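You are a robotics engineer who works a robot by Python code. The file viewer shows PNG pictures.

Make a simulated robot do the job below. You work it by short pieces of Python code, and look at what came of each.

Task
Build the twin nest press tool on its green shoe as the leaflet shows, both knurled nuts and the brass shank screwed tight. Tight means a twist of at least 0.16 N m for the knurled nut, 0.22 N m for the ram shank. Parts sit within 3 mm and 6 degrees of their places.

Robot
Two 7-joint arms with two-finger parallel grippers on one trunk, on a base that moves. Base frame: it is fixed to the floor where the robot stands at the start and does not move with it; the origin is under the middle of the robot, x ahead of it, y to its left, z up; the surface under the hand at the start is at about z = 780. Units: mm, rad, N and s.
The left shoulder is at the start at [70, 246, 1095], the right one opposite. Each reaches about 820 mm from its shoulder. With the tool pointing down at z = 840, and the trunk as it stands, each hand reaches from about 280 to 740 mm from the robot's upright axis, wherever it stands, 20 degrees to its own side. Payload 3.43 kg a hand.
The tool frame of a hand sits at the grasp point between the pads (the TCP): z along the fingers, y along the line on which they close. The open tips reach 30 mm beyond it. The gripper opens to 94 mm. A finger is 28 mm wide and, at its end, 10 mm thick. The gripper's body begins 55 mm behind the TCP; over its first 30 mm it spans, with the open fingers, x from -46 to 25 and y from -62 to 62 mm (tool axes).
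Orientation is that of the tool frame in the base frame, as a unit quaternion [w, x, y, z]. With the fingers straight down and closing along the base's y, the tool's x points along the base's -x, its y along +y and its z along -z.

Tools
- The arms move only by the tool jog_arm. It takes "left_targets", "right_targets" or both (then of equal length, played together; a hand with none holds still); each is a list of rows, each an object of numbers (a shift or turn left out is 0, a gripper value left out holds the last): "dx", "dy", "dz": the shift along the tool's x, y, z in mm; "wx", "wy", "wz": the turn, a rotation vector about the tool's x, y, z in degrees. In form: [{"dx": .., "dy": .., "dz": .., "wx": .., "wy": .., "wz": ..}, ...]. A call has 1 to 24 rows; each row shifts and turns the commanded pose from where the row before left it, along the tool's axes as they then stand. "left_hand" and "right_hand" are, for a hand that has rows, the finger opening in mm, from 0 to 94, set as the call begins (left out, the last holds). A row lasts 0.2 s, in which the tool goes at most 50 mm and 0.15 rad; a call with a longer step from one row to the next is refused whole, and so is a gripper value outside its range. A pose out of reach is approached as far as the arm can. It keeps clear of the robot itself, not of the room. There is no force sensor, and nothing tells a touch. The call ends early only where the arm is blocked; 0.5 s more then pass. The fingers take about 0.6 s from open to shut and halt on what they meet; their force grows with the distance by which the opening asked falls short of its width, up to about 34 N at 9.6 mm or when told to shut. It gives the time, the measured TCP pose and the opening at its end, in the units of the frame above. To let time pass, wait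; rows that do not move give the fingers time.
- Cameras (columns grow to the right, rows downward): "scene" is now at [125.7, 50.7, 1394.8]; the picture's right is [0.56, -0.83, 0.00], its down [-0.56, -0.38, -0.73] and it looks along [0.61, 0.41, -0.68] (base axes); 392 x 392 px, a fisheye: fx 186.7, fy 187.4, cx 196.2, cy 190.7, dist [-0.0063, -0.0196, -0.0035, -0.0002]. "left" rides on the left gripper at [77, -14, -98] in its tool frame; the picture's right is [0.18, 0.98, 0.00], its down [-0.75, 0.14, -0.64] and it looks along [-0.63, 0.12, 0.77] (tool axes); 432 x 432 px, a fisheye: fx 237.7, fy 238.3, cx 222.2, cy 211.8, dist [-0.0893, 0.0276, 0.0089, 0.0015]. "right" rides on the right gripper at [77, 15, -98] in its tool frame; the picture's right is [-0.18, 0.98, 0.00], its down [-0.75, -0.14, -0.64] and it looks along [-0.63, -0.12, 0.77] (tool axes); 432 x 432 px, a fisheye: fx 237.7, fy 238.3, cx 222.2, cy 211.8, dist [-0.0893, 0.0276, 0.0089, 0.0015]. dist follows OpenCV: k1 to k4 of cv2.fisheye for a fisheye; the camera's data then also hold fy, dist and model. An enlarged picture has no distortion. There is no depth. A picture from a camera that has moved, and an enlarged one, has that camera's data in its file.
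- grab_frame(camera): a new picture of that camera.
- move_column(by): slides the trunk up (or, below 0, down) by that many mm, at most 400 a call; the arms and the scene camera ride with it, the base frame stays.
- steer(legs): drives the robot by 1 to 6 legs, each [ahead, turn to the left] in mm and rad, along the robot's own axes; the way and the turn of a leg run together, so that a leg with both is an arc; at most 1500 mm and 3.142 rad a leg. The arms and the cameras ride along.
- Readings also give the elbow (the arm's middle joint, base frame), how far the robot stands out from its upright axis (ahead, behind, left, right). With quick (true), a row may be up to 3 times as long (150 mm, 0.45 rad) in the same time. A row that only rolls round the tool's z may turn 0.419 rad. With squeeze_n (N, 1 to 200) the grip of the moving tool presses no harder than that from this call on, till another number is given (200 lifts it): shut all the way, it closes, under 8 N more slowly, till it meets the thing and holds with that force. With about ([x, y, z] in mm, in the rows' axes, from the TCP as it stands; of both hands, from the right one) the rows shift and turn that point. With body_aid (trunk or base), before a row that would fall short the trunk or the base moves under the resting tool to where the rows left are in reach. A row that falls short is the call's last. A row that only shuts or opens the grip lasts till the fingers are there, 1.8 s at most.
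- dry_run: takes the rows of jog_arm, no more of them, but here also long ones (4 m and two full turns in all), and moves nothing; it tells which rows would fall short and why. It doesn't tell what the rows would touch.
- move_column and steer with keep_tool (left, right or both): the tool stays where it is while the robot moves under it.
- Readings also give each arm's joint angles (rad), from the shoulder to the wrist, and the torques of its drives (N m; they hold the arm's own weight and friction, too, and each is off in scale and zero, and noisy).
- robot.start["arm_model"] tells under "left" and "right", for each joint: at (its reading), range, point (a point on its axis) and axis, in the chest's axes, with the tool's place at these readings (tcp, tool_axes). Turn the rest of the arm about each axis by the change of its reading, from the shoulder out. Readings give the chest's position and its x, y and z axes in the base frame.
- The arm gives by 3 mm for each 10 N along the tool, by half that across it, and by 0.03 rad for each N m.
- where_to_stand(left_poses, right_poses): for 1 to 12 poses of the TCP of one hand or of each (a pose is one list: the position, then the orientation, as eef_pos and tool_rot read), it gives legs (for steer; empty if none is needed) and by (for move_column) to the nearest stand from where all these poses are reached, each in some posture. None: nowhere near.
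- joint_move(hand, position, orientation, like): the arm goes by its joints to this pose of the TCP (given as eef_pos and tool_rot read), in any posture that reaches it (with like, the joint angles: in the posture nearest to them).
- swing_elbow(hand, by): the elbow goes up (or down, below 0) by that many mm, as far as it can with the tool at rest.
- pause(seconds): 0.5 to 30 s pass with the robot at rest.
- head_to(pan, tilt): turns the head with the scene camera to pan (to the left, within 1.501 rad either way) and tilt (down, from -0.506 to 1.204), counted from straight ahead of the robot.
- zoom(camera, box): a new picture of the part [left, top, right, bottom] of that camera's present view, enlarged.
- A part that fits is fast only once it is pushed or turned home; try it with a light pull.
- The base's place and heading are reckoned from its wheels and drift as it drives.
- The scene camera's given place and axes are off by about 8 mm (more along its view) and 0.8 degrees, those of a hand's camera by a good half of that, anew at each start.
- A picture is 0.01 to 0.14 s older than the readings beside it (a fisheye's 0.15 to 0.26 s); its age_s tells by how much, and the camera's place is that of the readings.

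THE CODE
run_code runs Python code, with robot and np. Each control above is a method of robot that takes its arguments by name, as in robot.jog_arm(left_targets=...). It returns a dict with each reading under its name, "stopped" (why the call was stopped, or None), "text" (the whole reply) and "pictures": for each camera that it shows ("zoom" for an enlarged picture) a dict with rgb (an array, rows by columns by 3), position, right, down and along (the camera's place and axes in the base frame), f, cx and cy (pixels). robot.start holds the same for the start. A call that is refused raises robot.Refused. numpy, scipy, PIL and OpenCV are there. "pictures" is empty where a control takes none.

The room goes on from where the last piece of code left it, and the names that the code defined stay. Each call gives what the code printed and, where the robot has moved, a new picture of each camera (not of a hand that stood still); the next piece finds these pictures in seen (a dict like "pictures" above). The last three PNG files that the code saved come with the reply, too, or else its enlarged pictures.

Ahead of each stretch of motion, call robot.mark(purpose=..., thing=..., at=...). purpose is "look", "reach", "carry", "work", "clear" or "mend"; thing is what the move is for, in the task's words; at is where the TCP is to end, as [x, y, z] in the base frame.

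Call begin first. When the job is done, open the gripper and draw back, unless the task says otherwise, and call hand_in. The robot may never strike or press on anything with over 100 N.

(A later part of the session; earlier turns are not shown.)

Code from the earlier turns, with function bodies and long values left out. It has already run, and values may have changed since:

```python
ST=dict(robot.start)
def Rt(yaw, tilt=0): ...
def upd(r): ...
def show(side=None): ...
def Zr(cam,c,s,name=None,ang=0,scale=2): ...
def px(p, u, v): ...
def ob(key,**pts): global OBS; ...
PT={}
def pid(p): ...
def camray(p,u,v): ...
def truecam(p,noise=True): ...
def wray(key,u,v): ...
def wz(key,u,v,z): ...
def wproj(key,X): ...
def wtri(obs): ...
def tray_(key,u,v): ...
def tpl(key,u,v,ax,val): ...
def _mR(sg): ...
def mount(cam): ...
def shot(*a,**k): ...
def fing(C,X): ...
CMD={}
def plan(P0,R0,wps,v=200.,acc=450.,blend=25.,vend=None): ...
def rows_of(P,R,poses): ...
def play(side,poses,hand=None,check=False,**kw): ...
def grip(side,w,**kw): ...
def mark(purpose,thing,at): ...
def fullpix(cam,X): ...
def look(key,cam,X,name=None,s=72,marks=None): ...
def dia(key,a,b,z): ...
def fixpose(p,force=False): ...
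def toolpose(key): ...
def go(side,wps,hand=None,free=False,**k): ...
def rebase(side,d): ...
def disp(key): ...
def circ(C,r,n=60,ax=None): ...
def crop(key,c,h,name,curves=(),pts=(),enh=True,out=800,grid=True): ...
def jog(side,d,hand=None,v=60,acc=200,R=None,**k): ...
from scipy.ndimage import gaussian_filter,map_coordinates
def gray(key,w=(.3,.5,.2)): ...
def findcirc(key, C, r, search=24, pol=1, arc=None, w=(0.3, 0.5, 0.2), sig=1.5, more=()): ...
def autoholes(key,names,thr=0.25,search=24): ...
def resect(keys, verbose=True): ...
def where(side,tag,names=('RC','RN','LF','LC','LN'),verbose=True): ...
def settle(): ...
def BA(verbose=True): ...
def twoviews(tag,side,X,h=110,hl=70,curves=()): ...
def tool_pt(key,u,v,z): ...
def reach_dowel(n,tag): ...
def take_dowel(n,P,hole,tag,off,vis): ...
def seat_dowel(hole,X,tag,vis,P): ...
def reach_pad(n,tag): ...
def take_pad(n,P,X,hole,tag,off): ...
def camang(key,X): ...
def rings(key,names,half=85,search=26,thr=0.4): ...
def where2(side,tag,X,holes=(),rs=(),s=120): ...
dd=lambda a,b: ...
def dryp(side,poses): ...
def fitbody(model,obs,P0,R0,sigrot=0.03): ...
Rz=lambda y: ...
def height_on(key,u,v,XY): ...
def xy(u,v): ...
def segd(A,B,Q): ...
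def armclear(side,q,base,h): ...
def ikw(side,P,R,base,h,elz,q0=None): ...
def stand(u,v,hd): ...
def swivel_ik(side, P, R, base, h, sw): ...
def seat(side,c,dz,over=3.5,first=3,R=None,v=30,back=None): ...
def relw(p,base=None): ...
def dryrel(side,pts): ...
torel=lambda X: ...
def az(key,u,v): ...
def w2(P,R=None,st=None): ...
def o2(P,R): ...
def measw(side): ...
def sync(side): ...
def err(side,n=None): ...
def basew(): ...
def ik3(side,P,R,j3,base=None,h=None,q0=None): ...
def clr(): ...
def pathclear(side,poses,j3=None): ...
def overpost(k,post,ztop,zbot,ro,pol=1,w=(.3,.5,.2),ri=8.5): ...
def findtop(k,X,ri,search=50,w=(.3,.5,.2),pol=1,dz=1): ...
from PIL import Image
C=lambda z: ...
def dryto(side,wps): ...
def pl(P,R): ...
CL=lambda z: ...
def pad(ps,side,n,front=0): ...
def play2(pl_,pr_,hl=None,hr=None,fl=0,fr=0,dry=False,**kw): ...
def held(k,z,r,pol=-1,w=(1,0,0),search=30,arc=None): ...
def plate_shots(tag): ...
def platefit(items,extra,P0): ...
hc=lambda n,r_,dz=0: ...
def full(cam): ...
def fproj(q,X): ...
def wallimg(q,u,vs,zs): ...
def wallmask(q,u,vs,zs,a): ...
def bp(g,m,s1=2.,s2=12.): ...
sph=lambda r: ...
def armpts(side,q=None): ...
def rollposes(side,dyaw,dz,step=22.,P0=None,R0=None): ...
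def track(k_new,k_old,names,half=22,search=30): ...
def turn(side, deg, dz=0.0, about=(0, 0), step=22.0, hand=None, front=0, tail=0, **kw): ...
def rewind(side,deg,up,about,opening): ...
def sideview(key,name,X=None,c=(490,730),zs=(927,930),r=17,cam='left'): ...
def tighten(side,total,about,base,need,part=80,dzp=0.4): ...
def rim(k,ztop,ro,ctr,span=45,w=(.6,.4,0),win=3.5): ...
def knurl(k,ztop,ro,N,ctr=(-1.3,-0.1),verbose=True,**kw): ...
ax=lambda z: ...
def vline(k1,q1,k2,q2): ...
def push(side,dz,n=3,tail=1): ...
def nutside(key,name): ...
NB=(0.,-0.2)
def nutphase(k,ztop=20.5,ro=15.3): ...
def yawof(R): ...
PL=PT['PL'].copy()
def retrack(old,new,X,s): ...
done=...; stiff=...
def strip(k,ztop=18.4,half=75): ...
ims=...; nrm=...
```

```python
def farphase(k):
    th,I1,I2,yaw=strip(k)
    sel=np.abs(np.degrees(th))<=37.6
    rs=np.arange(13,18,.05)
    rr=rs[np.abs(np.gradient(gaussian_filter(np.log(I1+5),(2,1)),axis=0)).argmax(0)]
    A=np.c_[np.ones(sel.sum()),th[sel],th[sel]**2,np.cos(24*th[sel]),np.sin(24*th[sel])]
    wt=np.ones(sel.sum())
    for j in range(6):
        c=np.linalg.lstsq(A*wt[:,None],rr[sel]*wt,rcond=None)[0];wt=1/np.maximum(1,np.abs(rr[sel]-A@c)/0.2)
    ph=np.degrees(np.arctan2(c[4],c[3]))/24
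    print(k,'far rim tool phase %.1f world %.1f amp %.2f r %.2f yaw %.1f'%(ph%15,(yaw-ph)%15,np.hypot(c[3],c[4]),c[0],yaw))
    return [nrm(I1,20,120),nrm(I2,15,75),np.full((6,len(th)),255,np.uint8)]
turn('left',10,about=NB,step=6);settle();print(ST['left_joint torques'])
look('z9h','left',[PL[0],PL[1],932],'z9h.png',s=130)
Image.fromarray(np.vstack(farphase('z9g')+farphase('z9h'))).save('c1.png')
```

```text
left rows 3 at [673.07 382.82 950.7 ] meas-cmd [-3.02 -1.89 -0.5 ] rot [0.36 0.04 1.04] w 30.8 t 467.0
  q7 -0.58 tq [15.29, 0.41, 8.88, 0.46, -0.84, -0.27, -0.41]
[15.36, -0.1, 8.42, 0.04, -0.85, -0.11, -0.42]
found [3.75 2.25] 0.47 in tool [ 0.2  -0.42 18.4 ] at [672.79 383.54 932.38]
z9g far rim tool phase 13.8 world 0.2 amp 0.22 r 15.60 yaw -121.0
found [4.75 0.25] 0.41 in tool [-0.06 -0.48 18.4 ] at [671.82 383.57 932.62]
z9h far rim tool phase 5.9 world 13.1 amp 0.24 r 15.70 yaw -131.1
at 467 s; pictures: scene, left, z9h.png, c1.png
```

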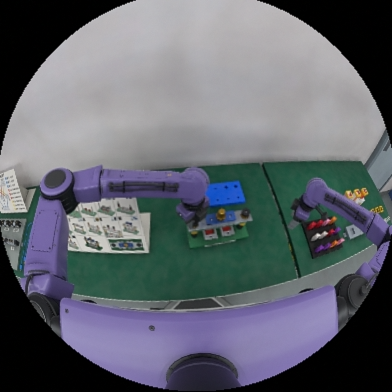

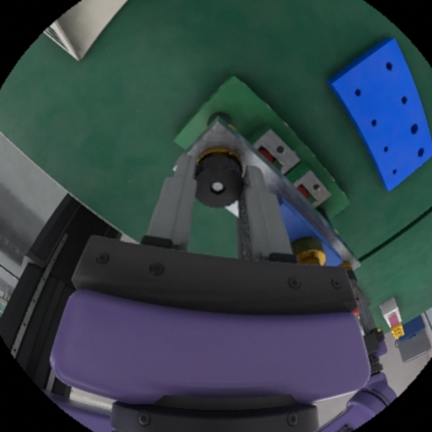

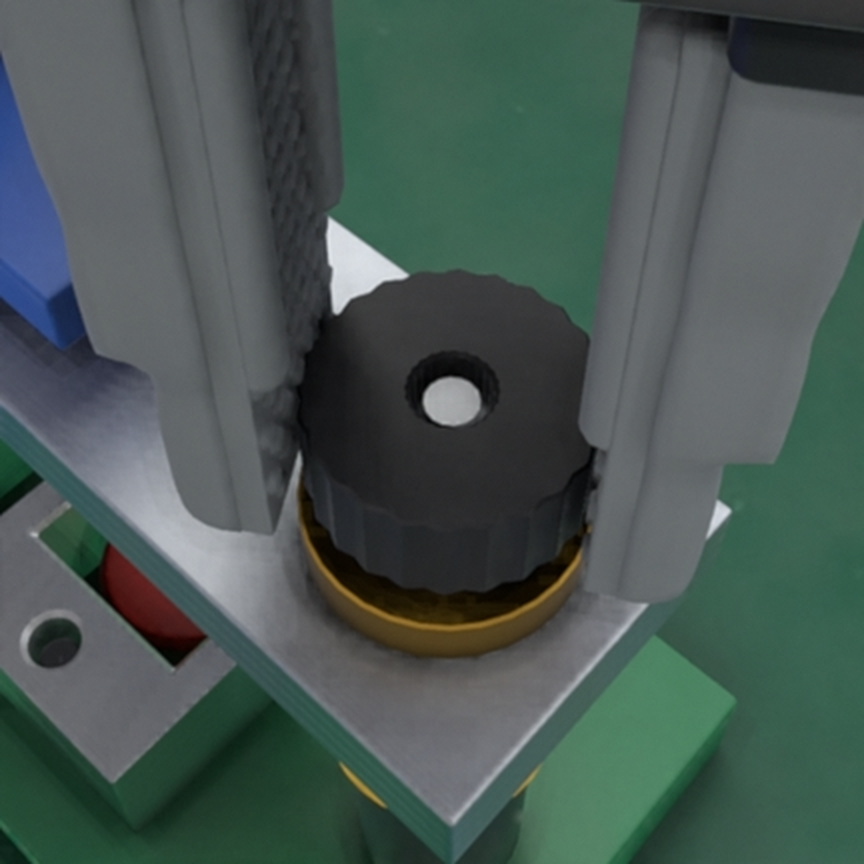

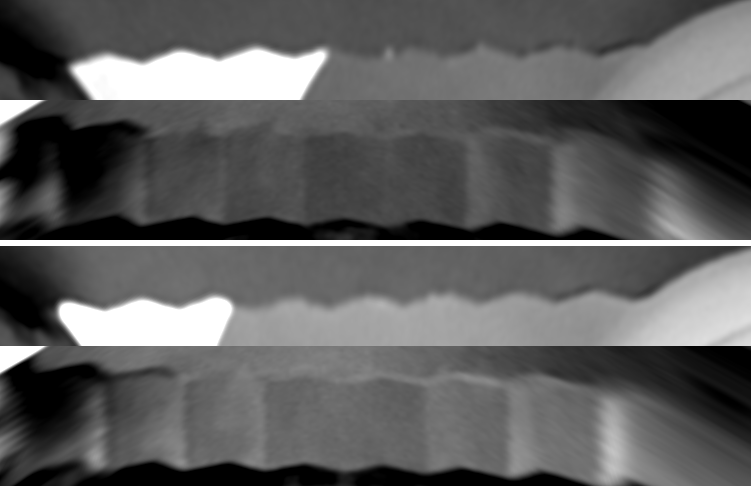

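```python
P0,R0=CMD['left'];P0=P0.copy()
E=np.array([590.,470.,1030.])
pE=[CMD['left']]*2+plan(P0,R0,[(P0+[0,0,62],R0,22),(E,Rt(-85))],v=200,acc=400)
print(len(pE),dryp('left',pE),pathclear('left',pE))
for P,R in pE: print(np.round(P),round(yawof(R)),end=' | ')
mark('clear','knurled nut on the left post',E)
play('left',pE,hand=45);settle();err('left');show()
look('zz1','scene',PT['cS']*.5+PT['Rh1']*.25+PT['Lh1']*.25,'zz1.png',s=80)
```

```text
13 every row is in reach {'fore': 139, 'wrist': 120, 'cam': 98}
[676. 385. 951.] -132 | [676. 385. 951.] -132 | [676. 385. 958.] -132 | [676. 385. 978.] -132 | [ 672.  389. 1009.] -132 | [ 663.  397. 1016.] -125 | [ 650.  410. 1018.] -118 | [ 637.  423. 1021.] -111 | [ 624.  436. 1023.] -104 | [ 611.  449. 1026.] -97 | [ 600.  461. 1028.] -90 | [ 592.  468. 1030.] -86 | [ 590.  470. 1030.] -85 | left rows None at [ 584.87  468.01 1031.  ] meas-cmd [-5.13 -1.99  1.  ] rot [0.32 0.01 0.38] w 44.8 t 471.3
left [ 589.5  467.4 1031. ] yaw -84.89 tilt -0.32 roll 0.01 w 44.8 q [ 1.91  0.7   1.16  2.25 -1.04 -1.51  0.27] elb [479.7, 770.1, 1317.7]
right [741.  -22.4 901.1] yaw 65.66 tilt 0.16 roll 0.03 w 52.0 q [ 1.2   1.44  1.51  1.88 -1.36 -1.39 -0.09] elb [480.2, -187.7, 1222.4]
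t 471.3 base [256.4, 310.8, 0.18] chest [257.2, 308.5, 1251.5]
at 471 s; pictures: scene, left, zz1.png
```

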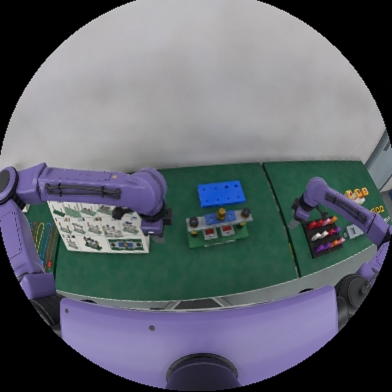

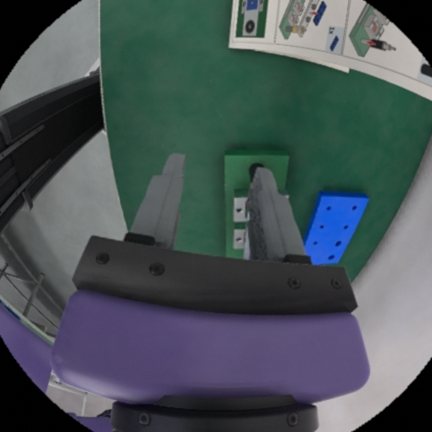

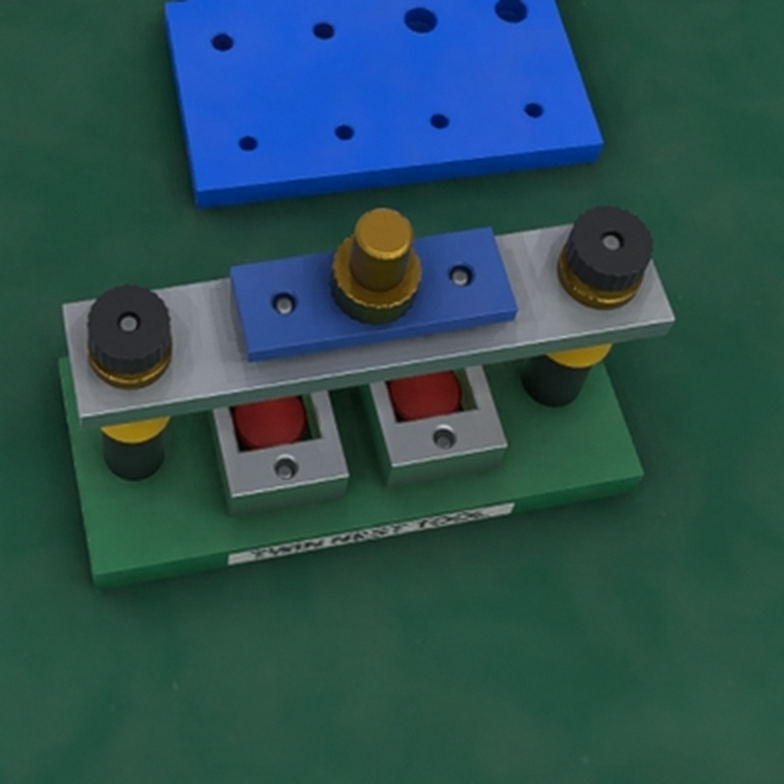

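```python
for n in ['sNL','sNR','Lh1','Rh1','qRN','qLN','T1','T4']: print(n,np.round(wproj('zz1',PT[n]),1),end='; ')
print()
cv=[circ(np.r_[PT['PL'][:2],933.],15.4),circ(np.r_[PT['PR'][:2],933.],15.4)]
crop('zz1',(370,370),330,'c1.png',curves=cv,pts=[PT[n] for n in ['sNL','sNR','Lh1','Rh1','qRN','qLN','T1','T4']],enh=False)
shot('zz2','scene',(170,225),230,'zz2.png')
look('zz3','left',PT['leaf']*.4+np.array([530,700,780.])*.6,'zz3.png',s=200)
```

```text
sNL [ 94.2 571. ]; sNR [642.4 470.9]; Lh1 [284.8 463.7]; Rh1 [442.9 434.3]; qRN [673.  315.8]; qLN [ 79.2 414. ]; T1 [246.5 140.1]; T4 [532.7 108.1];
at 471 s; pictures: c1.png, zz2.png, zz3.png
```

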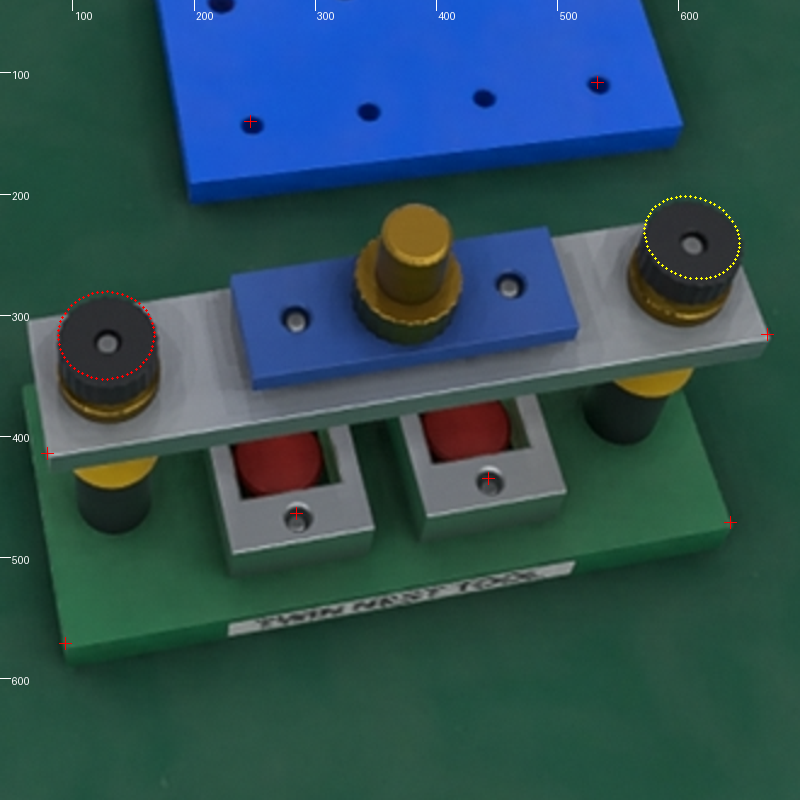

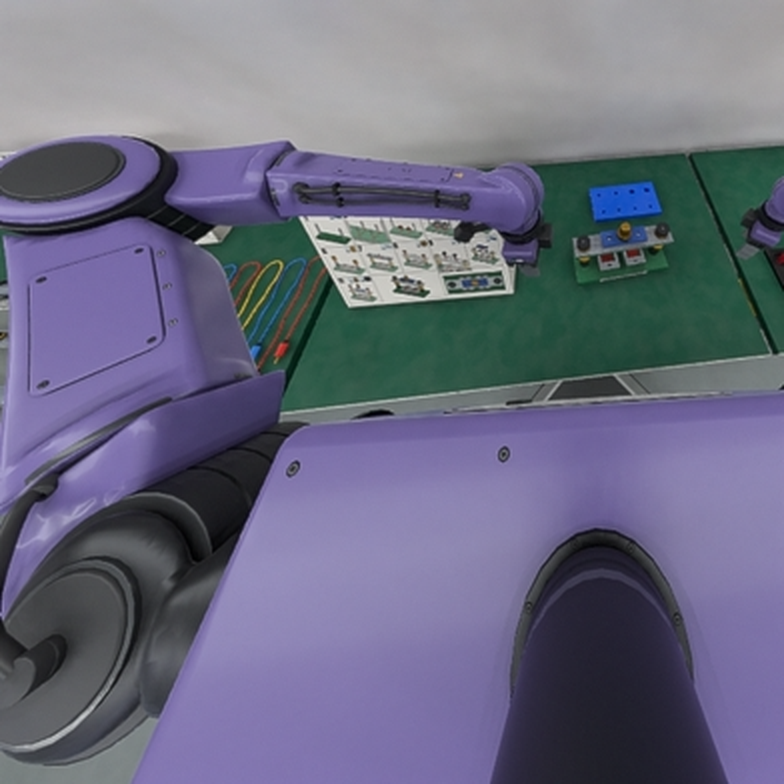

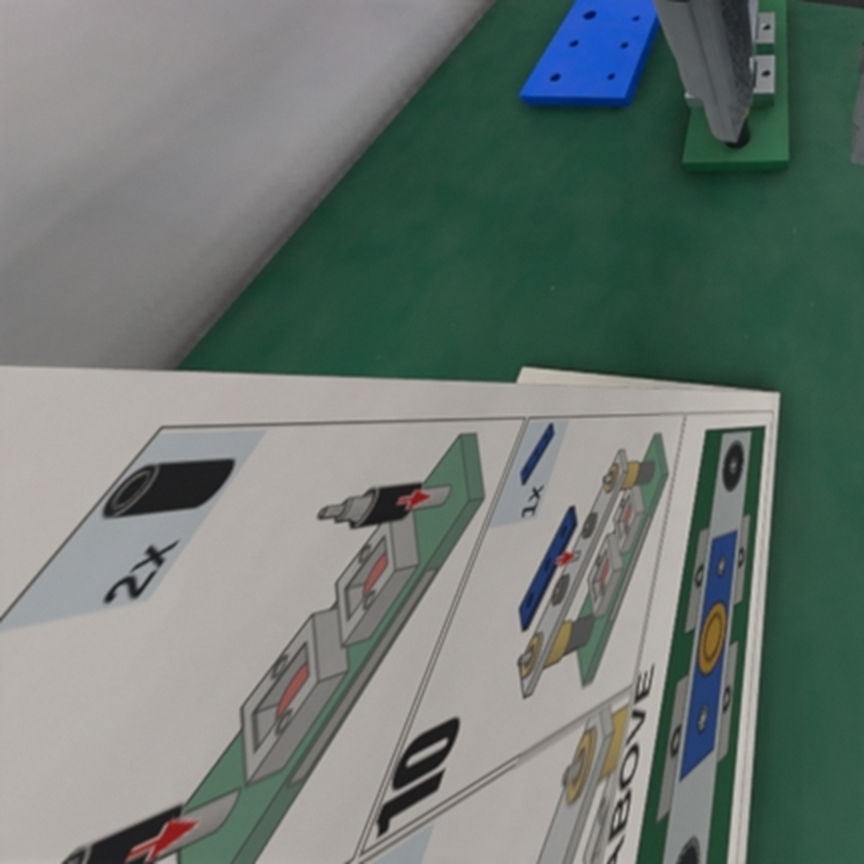

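Request:
hand_in()

```text
Handed in.
```

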